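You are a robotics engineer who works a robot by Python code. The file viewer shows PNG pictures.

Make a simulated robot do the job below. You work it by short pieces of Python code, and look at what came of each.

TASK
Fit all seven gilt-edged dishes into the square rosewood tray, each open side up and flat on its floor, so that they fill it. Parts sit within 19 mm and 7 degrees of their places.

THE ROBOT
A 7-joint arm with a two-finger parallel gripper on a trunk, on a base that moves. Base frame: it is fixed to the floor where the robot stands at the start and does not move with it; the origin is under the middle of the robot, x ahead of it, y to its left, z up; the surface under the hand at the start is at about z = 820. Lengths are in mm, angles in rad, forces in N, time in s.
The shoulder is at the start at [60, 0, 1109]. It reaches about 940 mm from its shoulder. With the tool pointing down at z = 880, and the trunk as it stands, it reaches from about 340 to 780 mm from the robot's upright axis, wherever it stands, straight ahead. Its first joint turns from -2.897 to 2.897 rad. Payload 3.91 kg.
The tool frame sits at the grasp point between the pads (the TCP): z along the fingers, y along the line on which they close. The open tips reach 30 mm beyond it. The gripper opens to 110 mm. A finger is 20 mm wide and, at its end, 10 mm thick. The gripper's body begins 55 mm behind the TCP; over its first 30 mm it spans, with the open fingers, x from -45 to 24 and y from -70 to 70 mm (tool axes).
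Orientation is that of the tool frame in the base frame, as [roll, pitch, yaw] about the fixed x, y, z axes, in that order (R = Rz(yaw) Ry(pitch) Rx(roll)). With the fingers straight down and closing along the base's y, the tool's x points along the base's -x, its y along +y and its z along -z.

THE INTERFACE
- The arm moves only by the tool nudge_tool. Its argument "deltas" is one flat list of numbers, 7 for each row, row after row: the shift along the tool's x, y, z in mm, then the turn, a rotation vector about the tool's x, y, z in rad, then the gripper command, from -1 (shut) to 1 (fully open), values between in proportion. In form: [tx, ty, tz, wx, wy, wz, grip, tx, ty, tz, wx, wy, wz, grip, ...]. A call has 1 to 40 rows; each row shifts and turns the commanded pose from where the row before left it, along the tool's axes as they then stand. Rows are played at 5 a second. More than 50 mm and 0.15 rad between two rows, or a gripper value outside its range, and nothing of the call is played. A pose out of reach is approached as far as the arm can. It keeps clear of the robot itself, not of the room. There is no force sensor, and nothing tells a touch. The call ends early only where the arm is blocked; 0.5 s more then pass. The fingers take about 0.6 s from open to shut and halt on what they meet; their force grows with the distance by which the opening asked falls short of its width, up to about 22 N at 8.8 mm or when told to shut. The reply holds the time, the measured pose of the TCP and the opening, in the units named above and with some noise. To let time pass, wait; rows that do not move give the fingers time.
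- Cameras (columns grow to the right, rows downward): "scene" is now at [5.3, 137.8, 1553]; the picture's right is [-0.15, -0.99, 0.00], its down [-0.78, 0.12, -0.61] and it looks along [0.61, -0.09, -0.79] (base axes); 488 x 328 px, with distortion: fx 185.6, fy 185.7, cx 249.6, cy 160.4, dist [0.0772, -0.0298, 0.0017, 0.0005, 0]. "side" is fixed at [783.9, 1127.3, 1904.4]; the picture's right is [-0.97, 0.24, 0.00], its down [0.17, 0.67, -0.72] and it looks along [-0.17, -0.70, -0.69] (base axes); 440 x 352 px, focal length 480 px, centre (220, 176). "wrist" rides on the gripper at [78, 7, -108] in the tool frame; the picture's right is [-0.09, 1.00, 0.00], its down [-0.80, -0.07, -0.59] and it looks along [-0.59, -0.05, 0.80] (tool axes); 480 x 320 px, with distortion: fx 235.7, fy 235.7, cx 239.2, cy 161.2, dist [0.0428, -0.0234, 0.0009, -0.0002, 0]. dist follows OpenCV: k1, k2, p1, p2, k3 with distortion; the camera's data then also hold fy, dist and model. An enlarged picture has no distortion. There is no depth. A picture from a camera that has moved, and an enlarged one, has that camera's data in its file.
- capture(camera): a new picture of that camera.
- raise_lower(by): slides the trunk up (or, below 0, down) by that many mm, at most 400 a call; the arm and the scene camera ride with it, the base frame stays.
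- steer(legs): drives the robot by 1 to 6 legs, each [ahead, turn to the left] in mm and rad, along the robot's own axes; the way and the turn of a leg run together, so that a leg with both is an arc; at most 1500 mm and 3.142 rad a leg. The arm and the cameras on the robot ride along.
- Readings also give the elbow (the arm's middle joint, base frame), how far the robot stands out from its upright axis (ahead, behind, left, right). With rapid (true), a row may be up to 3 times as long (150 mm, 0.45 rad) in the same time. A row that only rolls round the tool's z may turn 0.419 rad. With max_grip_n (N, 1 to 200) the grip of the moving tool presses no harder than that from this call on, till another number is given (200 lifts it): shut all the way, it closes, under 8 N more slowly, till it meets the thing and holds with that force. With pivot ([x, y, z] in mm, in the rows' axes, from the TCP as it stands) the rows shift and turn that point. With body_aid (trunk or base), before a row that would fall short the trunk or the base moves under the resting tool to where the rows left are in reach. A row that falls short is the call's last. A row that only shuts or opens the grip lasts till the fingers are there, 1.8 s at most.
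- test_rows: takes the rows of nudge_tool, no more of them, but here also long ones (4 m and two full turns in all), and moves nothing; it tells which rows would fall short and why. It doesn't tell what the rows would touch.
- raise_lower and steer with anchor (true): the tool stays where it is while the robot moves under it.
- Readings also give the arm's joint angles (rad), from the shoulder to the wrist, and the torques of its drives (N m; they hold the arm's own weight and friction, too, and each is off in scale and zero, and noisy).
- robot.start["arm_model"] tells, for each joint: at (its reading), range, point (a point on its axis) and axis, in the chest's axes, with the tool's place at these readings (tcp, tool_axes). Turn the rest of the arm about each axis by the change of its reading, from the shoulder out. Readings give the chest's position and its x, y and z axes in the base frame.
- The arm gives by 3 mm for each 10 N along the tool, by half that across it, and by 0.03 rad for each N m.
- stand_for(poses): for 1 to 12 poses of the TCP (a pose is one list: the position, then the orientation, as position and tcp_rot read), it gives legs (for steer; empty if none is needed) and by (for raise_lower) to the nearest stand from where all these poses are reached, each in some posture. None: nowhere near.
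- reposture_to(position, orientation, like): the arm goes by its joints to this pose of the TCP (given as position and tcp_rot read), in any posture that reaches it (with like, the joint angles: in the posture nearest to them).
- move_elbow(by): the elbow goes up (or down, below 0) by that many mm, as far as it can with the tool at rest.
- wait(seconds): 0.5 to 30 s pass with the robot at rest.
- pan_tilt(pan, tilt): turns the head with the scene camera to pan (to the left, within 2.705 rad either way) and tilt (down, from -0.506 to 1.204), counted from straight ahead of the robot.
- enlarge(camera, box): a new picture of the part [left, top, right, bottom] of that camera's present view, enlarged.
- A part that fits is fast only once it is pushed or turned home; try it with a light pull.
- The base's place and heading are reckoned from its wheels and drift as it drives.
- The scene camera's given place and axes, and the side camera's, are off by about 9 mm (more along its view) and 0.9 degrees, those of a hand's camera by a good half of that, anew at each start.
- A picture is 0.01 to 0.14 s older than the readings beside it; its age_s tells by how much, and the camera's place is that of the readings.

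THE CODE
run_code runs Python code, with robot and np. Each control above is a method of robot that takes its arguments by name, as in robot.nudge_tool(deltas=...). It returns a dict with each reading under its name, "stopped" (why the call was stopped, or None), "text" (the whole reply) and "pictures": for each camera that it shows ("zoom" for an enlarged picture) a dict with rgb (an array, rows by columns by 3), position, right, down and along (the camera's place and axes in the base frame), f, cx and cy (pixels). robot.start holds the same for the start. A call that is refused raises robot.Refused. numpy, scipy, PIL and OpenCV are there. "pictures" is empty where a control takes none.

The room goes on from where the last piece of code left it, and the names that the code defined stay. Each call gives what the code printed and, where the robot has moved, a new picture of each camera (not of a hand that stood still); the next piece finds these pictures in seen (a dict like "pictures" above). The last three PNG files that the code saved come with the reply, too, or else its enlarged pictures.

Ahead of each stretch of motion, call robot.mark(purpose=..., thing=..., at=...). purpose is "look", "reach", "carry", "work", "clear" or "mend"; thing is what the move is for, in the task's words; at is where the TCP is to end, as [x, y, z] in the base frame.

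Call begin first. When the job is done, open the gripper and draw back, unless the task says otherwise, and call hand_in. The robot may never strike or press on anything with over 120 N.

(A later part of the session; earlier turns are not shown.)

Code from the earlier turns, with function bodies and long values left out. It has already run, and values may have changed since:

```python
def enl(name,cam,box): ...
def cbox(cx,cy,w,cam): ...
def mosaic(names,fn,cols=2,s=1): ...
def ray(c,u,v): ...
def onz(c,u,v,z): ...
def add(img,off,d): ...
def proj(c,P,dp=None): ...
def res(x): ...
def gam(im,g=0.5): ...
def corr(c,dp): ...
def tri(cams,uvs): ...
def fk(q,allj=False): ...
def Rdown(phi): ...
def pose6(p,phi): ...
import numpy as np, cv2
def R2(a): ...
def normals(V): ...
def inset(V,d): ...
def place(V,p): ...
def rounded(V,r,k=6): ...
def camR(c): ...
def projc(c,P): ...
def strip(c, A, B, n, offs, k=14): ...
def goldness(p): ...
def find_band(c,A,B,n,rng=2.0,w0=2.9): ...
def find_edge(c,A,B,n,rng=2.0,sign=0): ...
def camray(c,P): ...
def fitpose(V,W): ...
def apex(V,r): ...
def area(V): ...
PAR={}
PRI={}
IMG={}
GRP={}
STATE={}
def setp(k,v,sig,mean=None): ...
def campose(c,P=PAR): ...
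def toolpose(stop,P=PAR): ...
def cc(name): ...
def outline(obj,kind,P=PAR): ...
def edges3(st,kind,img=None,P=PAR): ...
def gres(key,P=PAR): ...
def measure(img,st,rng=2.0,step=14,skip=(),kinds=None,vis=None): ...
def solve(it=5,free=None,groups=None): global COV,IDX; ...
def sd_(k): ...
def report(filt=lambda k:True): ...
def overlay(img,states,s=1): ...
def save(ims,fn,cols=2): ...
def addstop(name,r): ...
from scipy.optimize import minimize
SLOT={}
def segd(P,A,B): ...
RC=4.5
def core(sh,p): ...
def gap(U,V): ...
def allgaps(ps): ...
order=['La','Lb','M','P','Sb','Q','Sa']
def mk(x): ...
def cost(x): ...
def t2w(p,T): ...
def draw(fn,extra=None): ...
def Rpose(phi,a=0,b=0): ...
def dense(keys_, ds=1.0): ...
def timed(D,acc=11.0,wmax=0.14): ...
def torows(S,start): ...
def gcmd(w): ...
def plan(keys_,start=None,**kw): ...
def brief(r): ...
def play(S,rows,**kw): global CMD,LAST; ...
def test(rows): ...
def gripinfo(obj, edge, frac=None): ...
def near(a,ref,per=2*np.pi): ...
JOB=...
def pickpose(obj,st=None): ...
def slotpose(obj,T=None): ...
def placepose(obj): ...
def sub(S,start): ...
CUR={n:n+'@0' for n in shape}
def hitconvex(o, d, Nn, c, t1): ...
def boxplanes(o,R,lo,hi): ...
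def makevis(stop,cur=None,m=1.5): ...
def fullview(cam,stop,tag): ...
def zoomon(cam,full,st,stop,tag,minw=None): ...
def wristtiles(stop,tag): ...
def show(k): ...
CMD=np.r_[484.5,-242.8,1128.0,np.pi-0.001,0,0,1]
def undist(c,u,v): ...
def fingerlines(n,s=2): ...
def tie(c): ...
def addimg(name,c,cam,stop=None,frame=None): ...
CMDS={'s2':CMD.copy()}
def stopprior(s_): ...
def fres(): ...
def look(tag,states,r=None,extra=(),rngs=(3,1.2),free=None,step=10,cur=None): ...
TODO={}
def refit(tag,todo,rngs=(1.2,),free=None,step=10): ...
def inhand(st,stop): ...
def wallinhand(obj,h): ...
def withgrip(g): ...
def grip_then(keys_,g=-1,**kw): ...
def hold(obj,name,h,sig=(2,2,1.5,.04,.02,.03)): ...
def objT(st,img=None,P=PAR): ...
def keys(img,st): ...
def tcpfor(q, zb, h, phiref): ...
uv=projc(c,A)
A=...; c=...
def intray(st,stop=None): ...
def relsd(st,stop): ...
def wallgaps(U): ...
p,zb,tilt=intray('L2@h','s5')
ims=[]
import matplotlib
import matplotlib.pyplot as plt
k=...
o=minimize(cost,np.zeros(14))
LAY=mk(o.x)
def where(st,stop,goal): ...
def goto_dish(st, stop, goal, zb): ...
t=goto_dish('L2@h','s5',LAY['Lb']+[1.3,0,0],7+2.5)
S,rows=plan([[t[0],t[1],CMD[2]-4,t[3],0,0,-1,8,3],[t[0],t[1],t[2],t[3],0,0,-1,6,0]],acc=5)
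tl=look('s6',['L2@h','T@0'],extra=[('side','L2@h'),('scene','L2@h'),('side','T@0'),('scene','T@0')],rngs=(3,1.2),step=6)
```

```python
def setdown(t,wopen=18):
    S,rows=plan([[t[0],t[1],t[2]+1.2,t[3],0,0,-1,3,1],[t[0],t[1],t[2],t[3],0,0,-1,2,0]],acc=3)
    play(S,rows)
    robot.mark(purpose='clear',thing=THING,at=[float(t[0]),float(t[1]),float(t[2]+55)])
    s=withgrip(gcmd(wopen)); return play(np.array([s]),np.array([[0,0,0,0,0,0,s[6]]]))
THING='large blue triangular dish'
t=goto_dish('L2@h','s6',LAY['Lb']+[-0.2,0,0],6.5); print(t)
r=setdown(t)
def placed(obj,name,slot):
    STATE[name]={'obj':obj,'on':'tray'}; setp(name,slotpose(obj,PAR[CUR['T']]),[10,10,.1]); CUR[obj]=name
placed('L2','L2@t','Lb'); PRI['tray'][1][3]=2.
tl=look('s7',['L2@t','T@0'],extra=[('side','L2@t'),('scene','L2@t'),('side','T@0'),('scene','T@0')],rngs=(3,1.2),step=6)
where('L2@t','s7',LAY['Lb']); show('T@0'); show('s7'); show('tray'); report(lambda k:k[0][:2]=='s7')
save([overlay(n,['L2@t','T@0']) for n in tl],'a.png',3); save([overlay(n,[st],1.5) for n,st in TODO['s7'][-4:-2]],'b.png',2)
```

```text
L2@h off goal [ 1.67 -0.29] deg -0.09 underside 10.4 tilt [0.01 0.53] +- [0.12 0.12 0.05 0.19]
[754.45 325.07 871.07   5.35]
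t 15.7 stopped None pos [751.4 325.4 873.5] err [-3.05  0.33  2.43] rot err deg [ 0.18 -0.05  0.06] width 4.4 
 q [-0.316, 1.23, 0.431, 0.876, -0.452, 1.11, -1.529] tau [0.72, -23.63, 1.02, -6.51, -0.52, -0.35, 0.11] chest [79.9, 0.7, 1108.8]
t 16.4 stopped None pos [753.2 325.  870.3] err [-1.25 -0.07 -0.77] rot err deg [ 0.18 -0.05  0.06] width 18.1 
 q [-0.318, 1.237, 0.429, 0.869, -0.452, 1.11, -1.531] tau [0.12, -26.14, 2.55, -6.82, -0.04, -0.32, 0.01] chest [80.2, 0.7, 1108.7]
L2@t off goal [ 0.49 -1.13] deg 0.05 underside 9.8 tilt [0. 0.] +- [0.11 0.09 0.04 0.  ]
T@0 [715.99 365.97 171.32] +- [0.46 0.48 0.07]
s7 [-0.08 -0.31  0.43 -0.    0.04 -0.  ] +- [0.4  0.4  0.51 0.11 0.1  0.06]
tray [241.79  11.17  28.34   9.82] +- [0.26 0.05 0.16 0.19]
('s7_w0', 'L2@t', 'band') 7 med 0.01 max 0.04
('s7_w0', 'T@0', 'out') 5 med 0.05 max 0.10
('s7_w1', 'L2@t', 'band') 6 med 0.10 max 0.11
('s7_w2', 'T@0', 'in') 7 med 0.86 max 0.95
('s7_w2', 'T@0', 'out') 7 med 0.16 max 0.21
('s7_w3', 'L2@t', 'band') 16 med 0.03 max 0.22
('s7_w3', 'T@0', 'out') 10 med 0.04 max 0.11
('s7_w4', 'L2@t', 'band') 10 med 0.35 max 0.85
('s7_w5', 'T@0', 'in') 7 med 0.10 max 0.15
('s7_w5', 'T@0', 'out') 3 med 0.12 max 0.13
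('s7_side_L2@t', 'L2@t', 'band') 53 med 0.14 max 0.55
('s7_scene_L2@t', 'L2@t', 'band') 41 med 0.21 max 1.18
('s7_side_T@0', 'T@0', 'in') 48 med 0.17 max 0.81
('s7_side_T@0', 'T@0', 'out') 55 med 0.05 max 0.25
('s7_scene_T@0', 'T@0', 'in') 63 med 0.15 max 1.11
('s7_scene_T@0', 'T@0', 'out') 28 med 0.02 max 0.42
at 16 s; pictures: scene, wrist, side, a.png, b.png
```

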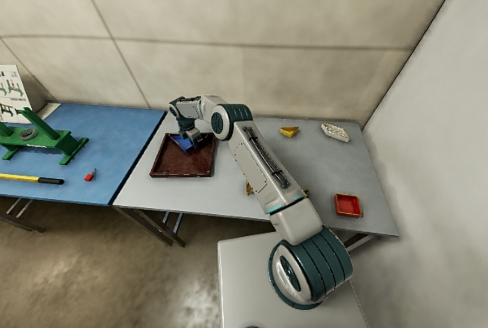

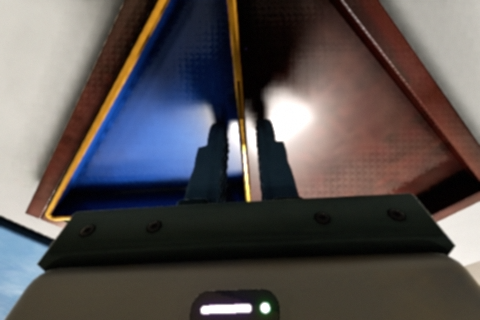

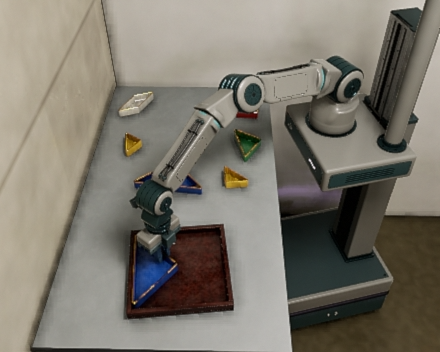

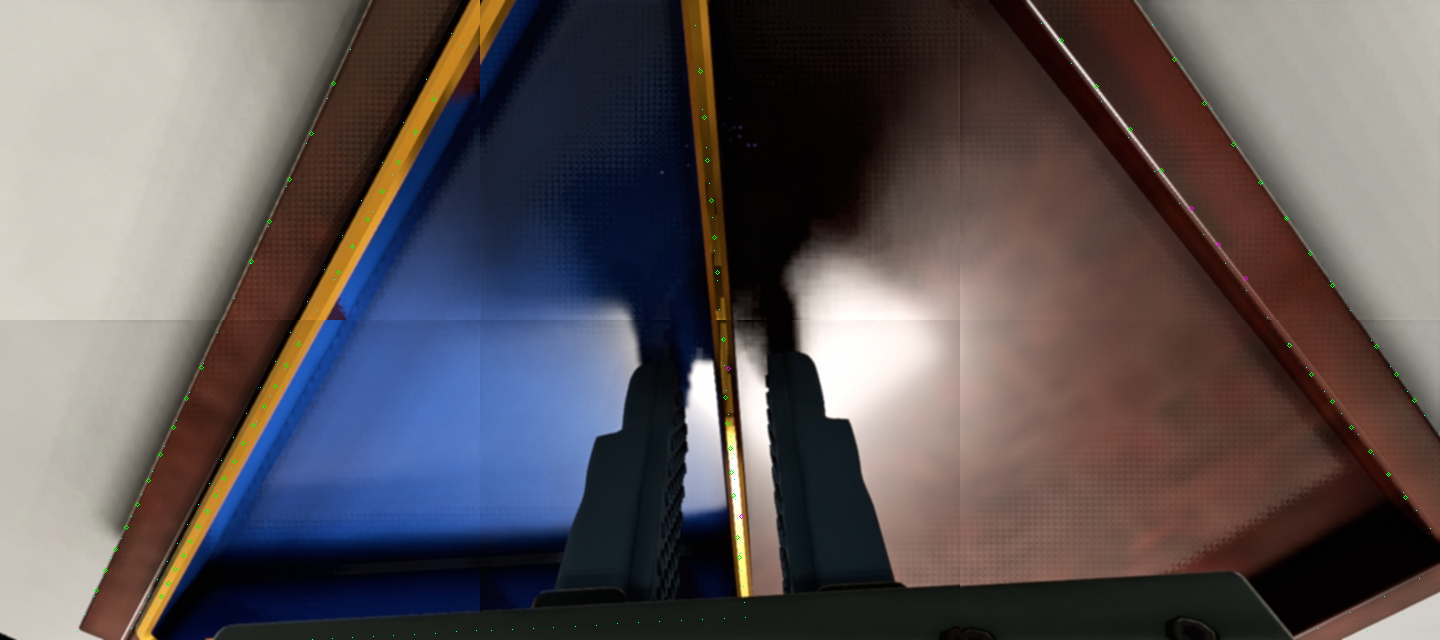

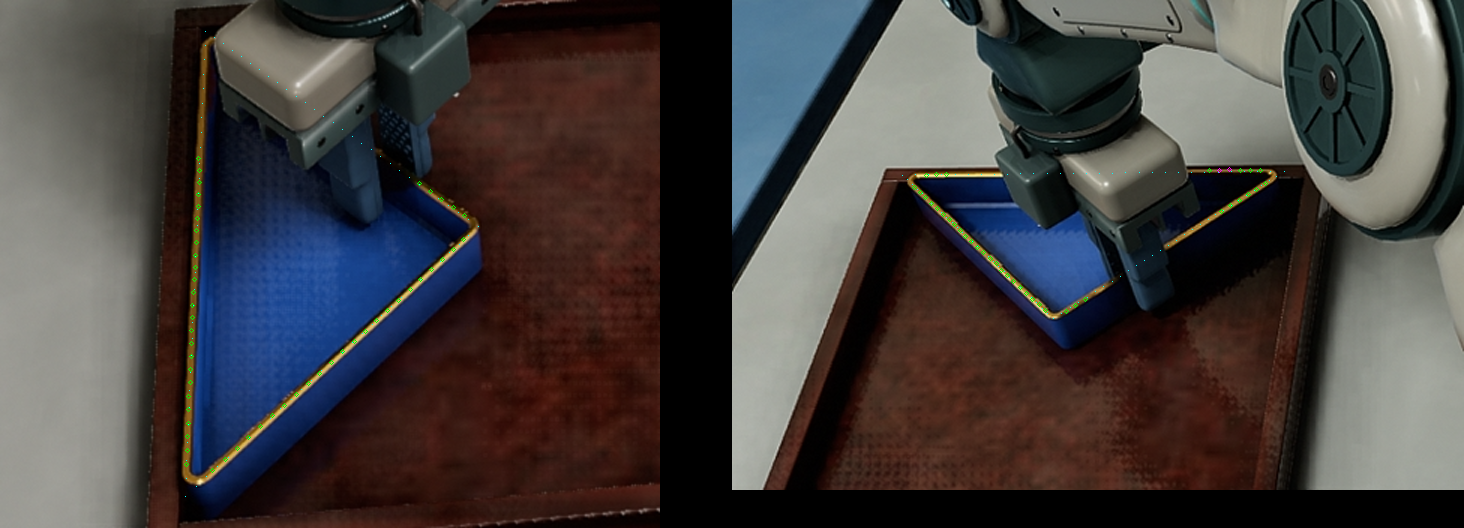

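```python
print(LAST['trunk travel left (down, up)'])
def approach(obj,thing,zc=925,wopen=26,via=None,dz=13):
    global THING
    a,fa=pickpose(obj,CUR[obj]); fa=near(fa,np.radians(JOB[obj][3])); g=gcmd(wopen); zh=PAR['zt'][0]+28+dz+30
    robot.mark(purpose='reach',thing=thing,at=[float(a[0]),float(a[1]),float(PAR['zt'][0]+40.5)]); THING=thing
    K=[[CMD[0],CMD[1],zc+12,CMD[3],0,0,CMD[6],22,26]]
    if via is not None: K.append([via[0],via[1],zc+8,CMD[3]+(fa-CMD[3])*via[2],0,0,g,45,90])
    K+=[[a[0],a[1],zc,fa,0,0,g,45,26],[a[0],a[1],zh,fa,0,0,g,18,0]]
    return plan(K)
S,rows=approach('L1','second large blue triangular dish'); print(S,test(rows))
r=play(S,rows)
tl=look('s8',['L1@0','S2@0','M@0'],extra=[('side','L1@0'),('side','L2@t'),('side','T@0'),('scene','L2@t'),('scene','T@0')],rngs=(3,1.2),step=7)
for k in ['cam_wrist','geo','tray','zt','s8','L1@0','T@0']: show(k)
report(lambda k:k[0][:2]=='s8'); where('L2@t','s8',LAY['Lb'])
print(wallinhand('L1',inhand('L1@0','s8')))
save([overlay(n,['L1@0','S2@0','M@0']) for n in tl],'a.png',3)
```

```text
[-554.0, 56.0]
[[754.45 325.07 876.53   5.35   0.     0.    -0.67]
 [754.45 325.07 892.89   5.35   0.     0.    -0.67]
 [754.39 324.93 914.8    5.35   0.     0.    -0.67]
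 [749.73 312.58 934.45   5.34   0.     0.    -0.67]
 [737.23 279.47 935.3    5.32   0.     0.    -0.65]
 [721.64 238.19 933.75   5.29   0.     0.    -0.63]
 [705.82 196.29 932.19   5.26   0.     0.    -0.61]
 [690.   154.39 930.62   5.23   0.     0.    -0.6 ]
 [674.18 112.49 929.05   5.2    0.     0.    -0.58]
 [659.38  73.29 927.59   5.17   0.     0.    -0.56]
 [647.25  41.16 926.39   5.14   0.     0.    -0.54]
 [637.92  16.47 923.36   5.13   0.     0.    -0.53]
 [633.68   5.24 909.38   5.12   0.     0.    -0.53]
 [633.22   4.02 898.05   5.12   0.     0.    -0.53]
 [633.22   4.02 894.22   5.12   0.     0.    -0.53]] every row is in reach
t 19.6 stopped None pos [632.4   4.6 894.1] err [-0.82  0.58 -0.12] rot err deg [-0.11  0.11  0.05] width 25.4 
 q [0.274, 0.735, 0.365, 1.878, -0.435, 0.611, -1.609] tau [-0.14, -18.98, 1.79, -5.06, -0.07, -0.24, 0.01] chest [79.3, -0.3, 1108.9]
cam_wrist [-0.13 -1.26 -3.38 -0.13 -0.26 -0.23] +- [0.22 0.38 0.67 0.08 0.07 0.07]
geo [238.12   2.45  27.14   3.6 ] +- [0.58 0.1  0.13 0.01]
tray [241.74  11.19  28.33  10.01] +- [0.25 0.04 0.15 0.13]
zt [822.91] +- [0.77]
s8 [-0.48 -0.7   0.79 -0.03 -0.01  0.01] +- [0.34 0.36 0.37 0.11 0.1  0.07]
L1@0 [682.75  25.15 158.15] +- [0.27 0.29 0.08]
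T@0 [716.03 366.08 171.33] +- [0.46 0.48 0.07]
('s8_w0', 'L1@0', 'band') 15 med 0.13 max 0.31
('s8_w1', 'L1@0', 'band') 10 med 0.14 max 0.39
('s8_w3', 'L1@0', 'band') 10 med 0.01 max 0.06
('s8_w4', 'L1@0', 'band') 11 med 0.13 max 0.15
('s8_side_L1@0', 'L1@0', 'band') 60 med 0.10 max 0.38
('s8_side_L2@t', 'L2@t', 'band') 69 med 0.17 max 0.39
('s8_side_T@0', 'T@0', 'in') 54 med 0.22 max 0.86
('s8_side_T@0', 'T@0', 'out') 60 med 0.05 max 0.26
('s8_scene_L2@t', 'L2@t', 'band') 69 med 0.18 max 0.37
('s8_scene_T@0', 'T@0', 'in') 54 med 0.16 max 0.91
('s8_scene_T@0', 'T@0', 'out') 20 med 0.02 max 0.06
L2@t off goal [ 0.6  -0.95] deg 0.03 underside 10.0 tilt [0. 0.] +- [0.1  0.07 0.03 0.  ]
(array([  0.33,   1.61, -71.98]), np.float64(-0.06301684275143482), array([0.15, 0.09]))
at 20 s; pictures: scene, wrist, side, a.png
```

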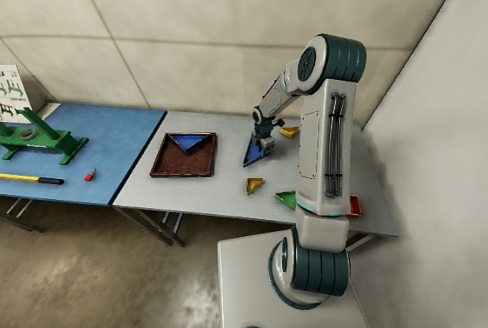

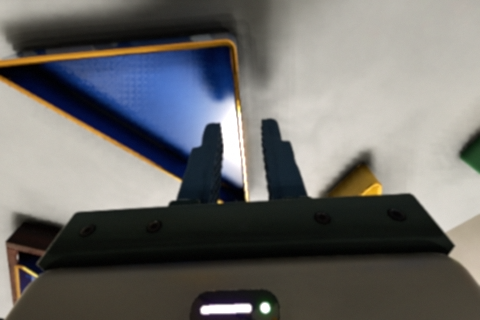

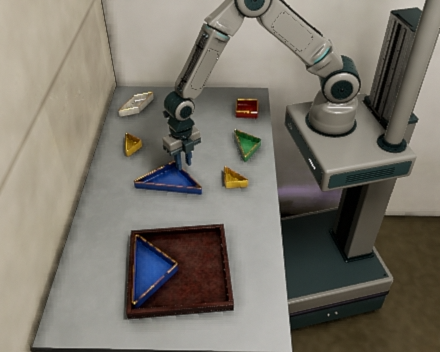

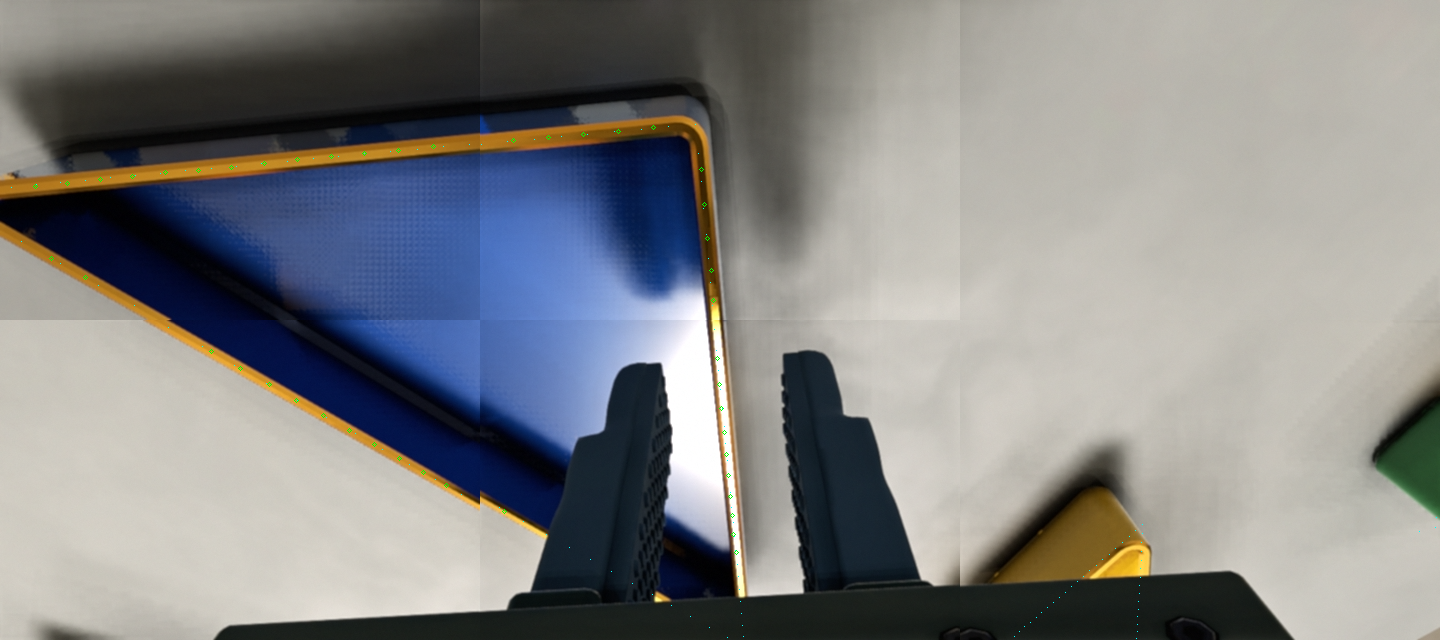

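```python
DONE={'Lb':'L2'}
def relayout(wallbias=0.7,pr=True):
    global LAY
    fixed={}
    for sl,ob in DONE.items():
        p=intray(CUR[ob])[0]; p[2]=near(p[2],SLOT[sl][1][2],{'P':np.pi,'Q':np.pi/2}.get(ob,2*np.pi)); fixed[sl]=p
    fr=[n for n in order if n not in DONE]
    def mk2(x): return {**fixed,**{n:np.r_[SLOT[n][1][:2]*241+x[2*i:2*i+2],SLOT[n][1][2]] for i,n in enumerate(fr)}}
    def c2(x): return np.log(sum(np.exp(-(g+(wallbias if k[1][0]=='w' else 0))/0.6) for k,g in allgaps(mk2(x)).items() if k[0] in fr or k[1] in fr))
    if fr: o=minimize(c2,np.zeros(2*len(fr))); LAY=mk2(o.x)
    else: LAY=fixed
    if pr: print({'-'.join(k):round(float(g),1) for k,g in allgaps(LAY).items() if g<4.5})
relayout()
def grasp(obj,stop,tip=10.0):
    h=inhand(CUR[obj],stop); w,ang,_=wallinhand(obj,h); dxy=R2(CMD[3])@w[:2]; dz=w[2]+30+tip; t=np.r_[CMD[:2]+dxy,CMD[2]+dz,CMD[3]+np.radians(ang)]
    S,rows=plan([[t[0],t[1],CMD[2]-7,t[3],0,0,CMD[6],12,4],[t[0],t[1],t[2],t[3],0,0,CMD[6],12,0]],acc=8)
    s=S[-1].copy(); s[6]=-1; r=play(np.r_[S,[s]],np.r_[rows,[[0,0,0,0,0,0,-1]]])
    g,a=gripinfo(obj,JOB[obj][1],JOB[obj][2]); yaw=near(-a,h[5],np.pi)
    hold(obj,obj+'@h',np.r_[-R2(yaw)@g,-30-tip,0,0,yaw],(1.5,1,1,.012,.012,.012)); return r
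def carry(obj,zb=49,zc=940,via=None,off=(0,0)):
    b,fb=placepose(obj); h=PAR[obj+'@h']; q=slotpose(obj,PAR[CUR['T']]); q[:2]+=R2(PAR[CUR['T']][2])@np.array(off); t=tcpfor(q,PAR['zt'][0]+zb,h,fb)
    robot.mark(purpose='carry',thing=THING,at=[float(t[0]),float(t[1]),float(t[2]-zb+10)])
    K=[[CMD[0],CMD[1],zc,CMD[3],0,0,-1,22,36]]
    if via is not None: K.append([via[0],via[1],zc,CMD[3]+(t[3]-CMD[3])*via[2],0,0,-1,40,90])
    K+=[[t[0],t[1],zc,t[3],0,0,-1,40,24],[t[0],t[1],t[2],t[3],0,0,-1,14,0]]
    return plan(K)
r=grasp('L1','s8')
assert r['stopped'] is None and 2.5<r['width']<6
S,rows=carry('L1'); tt=test(rows); print(len(rows),tt); assert tt.startswith('every')
r=play(S,rows)
```

```text
{'Lb-La': 1.7, 'Lb-P': 2.6, 'Lb-Sb': 2.2, 'La-Q': 2.0, 'La-Sa': 2.2, 'M-P': 2.6, 'M-Q': 2.0, 'P-Sb': 2.0, 'Sb-Q': 2.2, 'Q-Sa': 2.2, 'Lb-wall2': 1.5, 'La-wall3': 0.8, 'M-wall0': 1.4, 'M-wall1': 1.4, 'P-wall1': 1.3, 'Q-wall0': 4.1, 'Sa-wall0': 1.3}
t 21.3 stopped None pos [632.6   5.4 862. ] err [-2.23  1.05 -0.24] rot err deg [-0.07  0.01  0.11] width 4.0 
 q [0.248, 0.803, 0.332, 1.866, -0.464, 0.552, -1.585] tau [-0.07, -20.19, 1.78, -4.7, -0.02, -0.25, 0.0] chest [79.2, -0.4, 1108.9]
18 every row is in reach
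t 25.4 stopped None pos [682.3 414.3 911.3] err [-2.03  0.17 -0.61] rot err deg [ 0.09 -0.12  0.11] width 4.1 
 q [-0.457, 1.134, 0.447, 0.97, -0.449, 1.117, -1.342] tau [0.59, -27.58, 3.0, -7.84, -0.02, -0.42, 0.0] chest [79.2, -0.2, 1108.9]
at 25 s; pictures: scene, wrist, side
```

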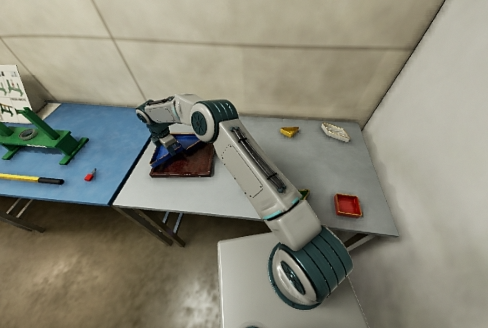

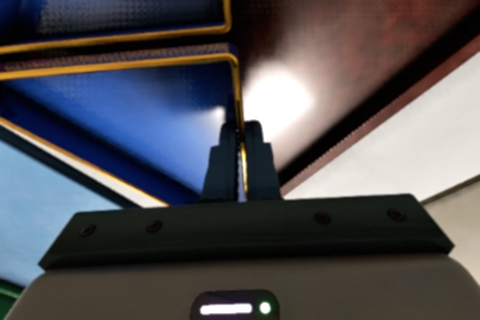

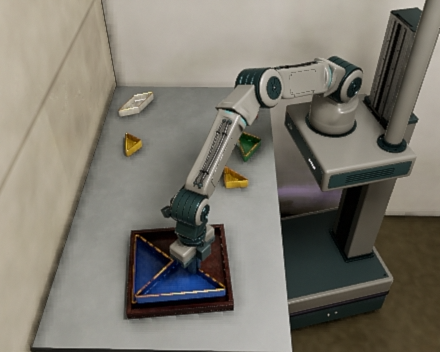

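```python
def traylook(tag,obj,rngs=(3,1.2),held=True):
    sts=[CUR[obj],CUR['T']]+[CUR[o] for o in DONE.values() if o!=obj]
    addstop(tag,LAST); CMDS[tag]=CMD.copy(); tl=wristtiles(tag,tag); todo=[(n,st) for n in tl for st in sts]; ex=[]
    for cam in ('side','scene'):
        f=fullview(cam,tag,tag)
        for st0 in (CUR[obj],CUR['T']):
            n=zoomon(cam,f,st0,tag,tag); IMG[n]['hstop']=tag; ex.append(n); todo+=[(n,st) for st in sts]
    refit(tag,todo,rngs,None,7); TODO[tag]=todo
    save([overlay(n,sts) for n in tl],'a.png',3); save([overlay(n,sts,1.5) for n in ex],'b.png',2)
    for st in sts:
        for cam in ('wrist','side','scene'):
            rr=[gres(k) for k in GRP if k[0].startswith(tag+'_') and k[1]==st and IMG[k[0]]['cam']==cam]
            if rr: rr=np.abs(np.concatenate(rr)); print('  ',st,cam,len(rr),'med %.2f'%np.median(rr),end=';')
        print()
    show(tag); show(CUR['T']); show('geo'); show('tray'); print(LAST['trunk travel left (down, up)'])
    if held: print(wallinhand(obj,PAR[CUR[obj]]))
traylook('s9','L1'); relayout(); where('L1@h','s9',LAY['La'])
```

```text
L1@h wrist 30 med 0.08;   L1@h side 86 med 0.11;   L1@h scene 48 med 0.09;
   T@0 wrist 22 med 0.16;   T@0 side 116 med 0.10;   T@0 scene 50 med 0.20;
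   L2@t wrist 19 med 0.02;   L2@t side 79 med 0.10;   L2@t scene 42 med 0.07;
s9 [ 0.16 -0.27  0.33 -0.09  0.17 -0.09] +- [0.37 0.37 0.32 0.09 0.08 0.06]
T@0 [716.   366.08 171.35] +- [0.39 0.42 0.06]
geo [238.21   2.47  27.14   3.6 ] +- [0.56 0.1  0.13 0.01]
tray [241.77  11.19  28.35  10.04] +- [0.23 0.04 0.15 0.11]
[-554.0, 56.0]
(array([ -0.23,  -0.68, -39.48]), np.float64(0.1137268347193946), array([-0.18,  0.45]))
{'Lb-La': 1.7, 'Lb-P': 2.6, 'Lb-Sb': 2.2, 'La-Q': 2.1, 'La-Sa': 2.2, 'M-P': 2.6, 'M-Q': 2.1, 'P-Sb': 2.0, 'Sb-Q': 2.2, 'Q-Sa': 2.2, 'Lb-wall2': 1.6, 'La-wall3': 0.8, 'M-wall0': 1.4, 'M-wall1': 1.4, 'P-wall1': 1.3, 'Q-wall0': 4.1, 'Sa-wall0': 1.3}
L1@h off goal [2.64 0.59] deg 0.12 underside 49.2 tilt [ 0.47 -0.26] +- [0.08 0.12 0.05 0.16]
at 25 s; pictures: a.png, b.png
```

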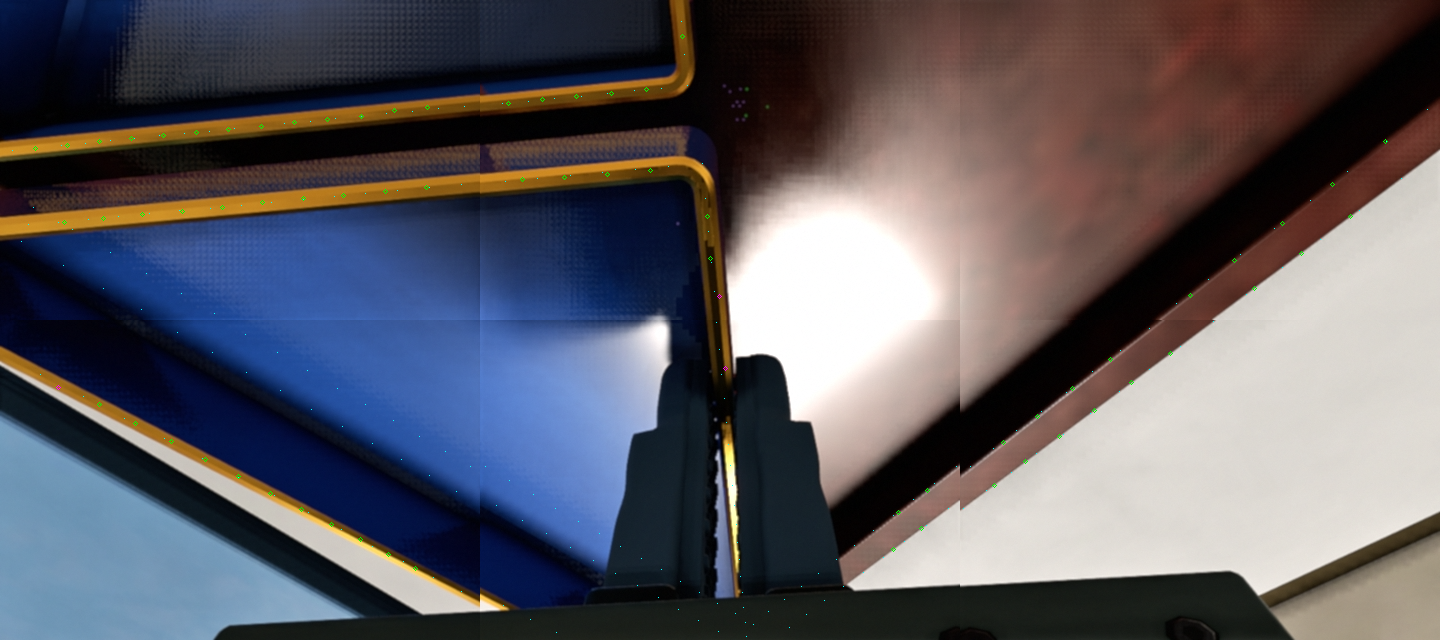

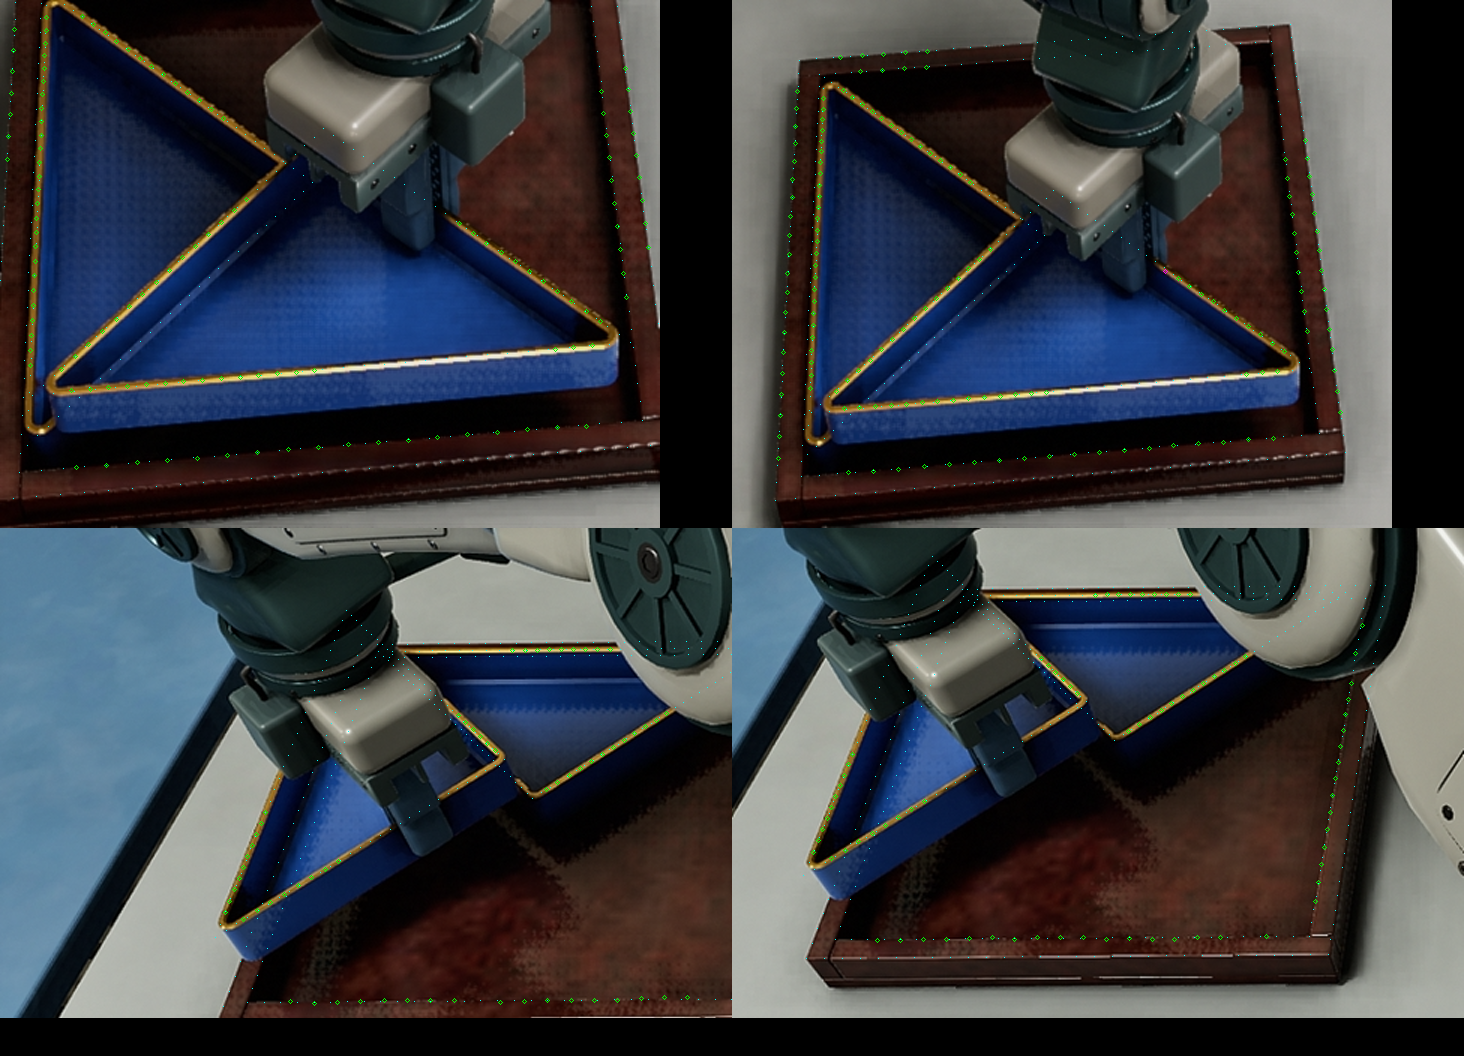

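```python
def lower(st,stop,goal,zb=13.2):
    t=goto_dish(st,stop,goal,zb)
    S,rows=plan([[t[0],t[1],CMD[2]-4,t[3],0,0,-1,8,3],[t[0],t[1],t[2],t[3],0,0,-1,7,0]],acc=5)
    return play(S,rows)
r=lower('L1@h','s9',LAY['La']+[2.0,1.0,0])
traylook('s10','L1'); relayout(); where('L1@h','s10',LAY['La'])
```

```text
L1@h off goal [ 0.64 -0.41] deg 0.12 underside 49.2 tilt [ 0.47 -0.26] +- [0.08 0.12 0.05 0.16]
t 27.2 stopped None pos [681.9 413.8 875.8] err [-2.93  0.09 -0.13] rot err deg [ 0.09 -0.12  0.35] width 4.1 
 q [-0.461, 1.19, 0.433, 0.962, -0.459, 1.068, -1.342] tau [0.32, -27.82, 2.95, -7.54, -0.03, -0.38, -0.05] chest [79.3, -0.1, 1108.9]
   L1@h wrist 29 med 0.05;   L1@h side 85 med 0.09;   L1@h scene 44 med 0.11;
   T@0 wrist 13 med 0.14;   T@0 side 110 med 0.15;   T@0 scene 70 med 0.24;
   L2@t wrist 15 med 0.04;   L2@t side 71 med 0.10;   L2@t scene 46 med 0.13;
s10 [ 1.37 -0.22 -0.43 -0.18 -0.06 -0.14] +- [0.33 0.33 0.28 0.08 0.06 0.05]
T@0 [715.89 366.17 171.36] +- [0.36 0.39 0.06]
geo [238.22   2.47  27.13   3.6 ] +- [0.55 0.1  0.13 0.01]
tray [241.83  11.18  28.4   10.07] +- [0.22 0.04 0.15 0.11]
[-554.0, 56.0]
(array([ -0.18,  -0.65, -39.56]), np.float64(0.11930969536846955), array([-0.15,  0.46]))
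{'Lb-La': 1.7, 'Lb-P': 2.6, 'Lb-Sb': 2.2, 'La-Q': 2.1, 'La-Sa': 2.2, 'M-P': 2.6, 'M-Q': 2.1, 'P-Sb': 2.0, 'Sb-Q': 2.2, 'Q-Sa': 2.2, 'Lb-wall2': 1.6, 'La-wall3': 0.8, 'M-wall0': 1.4, 'M-wall1': 1.4, 'P-wall1': 1.3, 'Q-wall0': 4.1, 'Sa-wall0': 1.3}
L1@h off goal [1.53 1.  ] deg 0.18 underside 13.0 tilt [ 0.21 -0.19] +- [0.07 0.11 0.04 0.13]
at 27 s; pictures: scene, wrist, side, a.png, b.png
```

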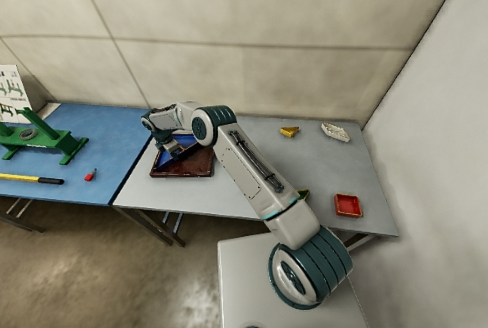

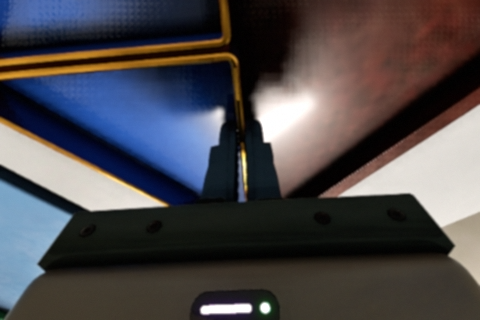

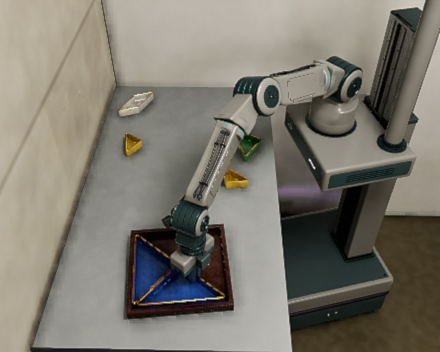

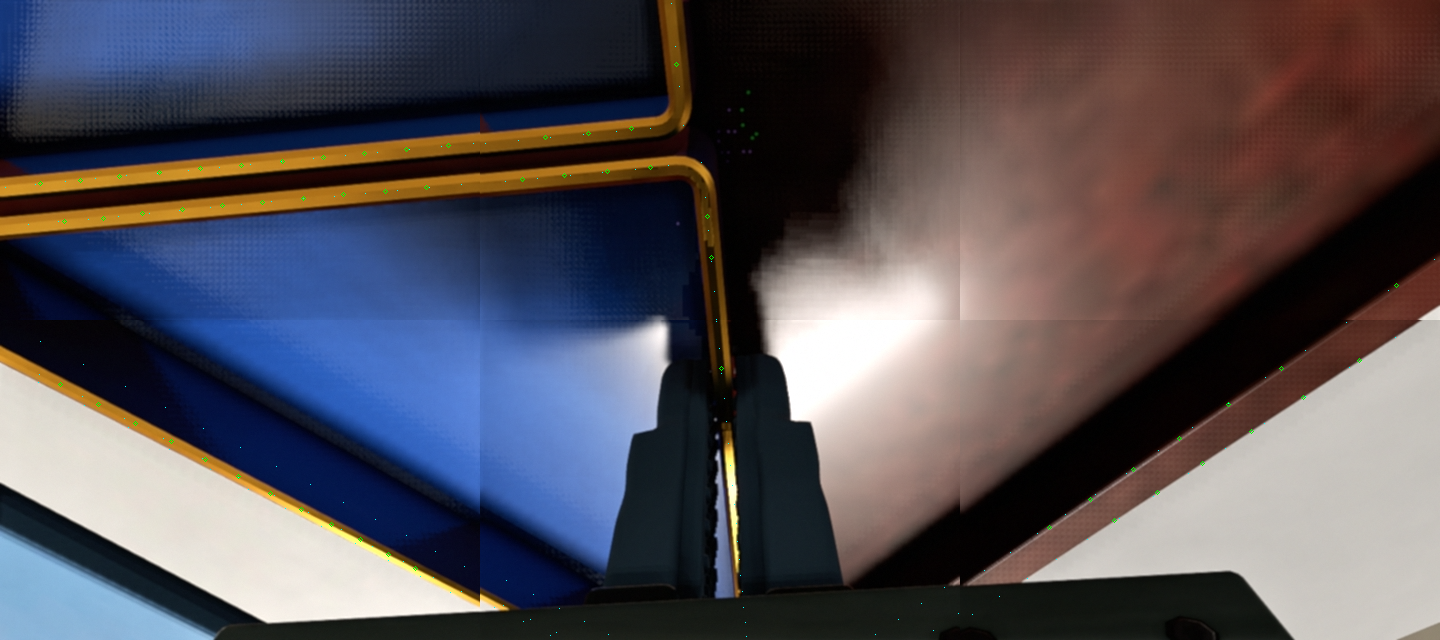

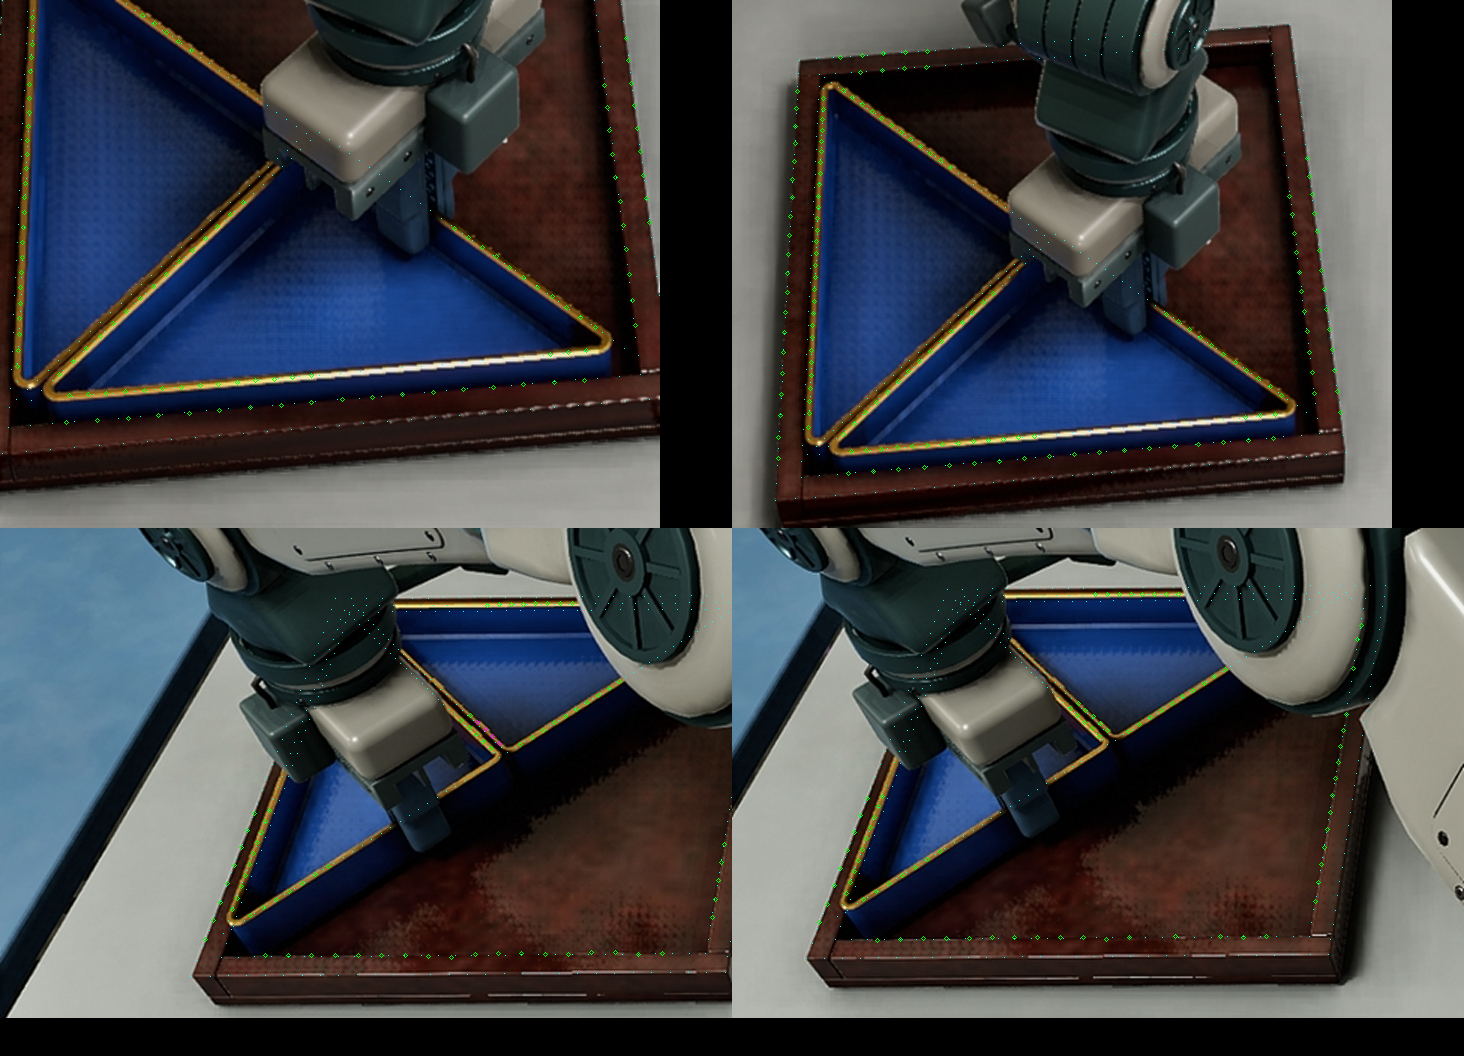

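```python
def setdown(t,wopen=18):
    S,rows=plan([[t[0],t[1],t[2]+2.0,t[3],0,0,-1,3,0.7],[t[0],t[1],t[2],t[3],0,0,-1,2,0]],acc=3)
    r=play(S,rows); assert r['stopped'] is None
    robot.mark(purpose='clear',thing=THING,at=[float(t[0]),float(t[1]),float(t[2]+55)])
    s=withgrip(gcmd(wopen)); return play(np.array([s]),np.array([[0,0,0,0,0,0,s[6]]]))
t=goto_dish('L1@h','s10',LAY['La']+[-1.1,-0.2,0],9.7)
r=setdown(t); placed('L1','L1@t','La'); DONE['La']='L1'
traylook('s11','L1',held=False); where('L1@t','s11',LAY['La']); relayout()
S,rows=approach('M','green triangular dish'); tt=test(rows); print(len(rows),tt); assert tt.startswith('every')
r=play(S,rows)
```

```text
L1@h off goal [2.63 1.2 ] deg 0.18 underside 13.0 tilt [ 0.21 -0.19] +- [0.07 0.11 0.04 0.13]
t 28.0 stopped None pos [685.1 414.4 873.1] err [-2.42 -0.24  0.51] rot err deg [ 0.09 -0.12  0.52] width 4.1 
 q [-0.464, 1.203, 0.433, 0.944, -0.459, 1.075, -1.347] tau [0.49, -27.98, 2.88, -7.96, -0.01, -0.34, -0.06] chest [79.4, 0.0, 1108.9]
t 29.0 stopped None pos [685.4 414.7 873. ] err [-2.12  0.06  0.41] rot err deg [0.03 0.06 0.24] width 18.2 
 q [-0.466, 1.206, 0.433, 0.935, -0.459, 1.08, -1.344] tau [0.23, -25.48, 2.71, -6.85, 0.03, -0.2, -0.03] chest [79.1, -0.2, 1108.9]
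   L1@t wrist 35 med 0.05;   L1@t side 84 med 0.12;   L1@t scene 42 med 0.05;
   T@0 wrist 12 med 0.10;   T@0 side 110 med 0.15;   T@0 scene 69 med 0.19;
   L2@t wrist 15 med 0.02;   L2@t side 96 med 0.08;   L2@t scene 42 med 0.07;
s11 [ 0.52  0.17 -0.86 -0.13  0.1  -0.16] +- [0.3  0.3  0.26 0.09 0.07 0.06]
T@0 [715.9  366.06 171.36] +- [0.33 0.37 0.06]
geo [238.13   2.46  27.12   3.6 ] +- [0.55 0.1  0.12 0.01]
tray [241.79  11.17  28.41  10.12] +- [0.21 0.04 0.14 0.1 ]
[-554.0, 56.0]
L1@t off goal [-1.2   0.11] deg -0.20 underside 10.1 tilt [0. 0.] +- [0.06 0.08 0.04 0.  ]
{'Lb-La': 0.5, 'Lb-P': 2.5, 'Lb-Sb': 2.3, 'La-Q': 2.3, 'La-Sa': 2.3, 'M-P': 2.5, 'M-Q': 2.3, 'P-Sb': 2.1, 'Sb-Q': 2.3, 'Q-Sa': 2.3, 'Lb-wall2': 1.6, 'La-wall3': 0.5, 'M-wall0': 1.5, 'M-wall1': 1.5, 'P-wall1': 1.4, 'Q-wall0': 4.0, 'Sa-wall0': 1.4}
20 every row is in reach
t 33.3 stopped None pos [423.6 -86.2 894.4] err [-0.1  -0.14  0.67] rot err deg [-0.06 -0.03  0.06] width 25.3 
 q [0.475, 0.447, 0.188, 2.522, -0.431, 0.195, -1.428] tau [-0.42, -12.64, 0.16, -2.21, -0.03, -0.23, 0.02] chest [79.1, -0.6, 1108.9]
at 33 s; pictures: scene, wrist, side, a.png, b.png
```

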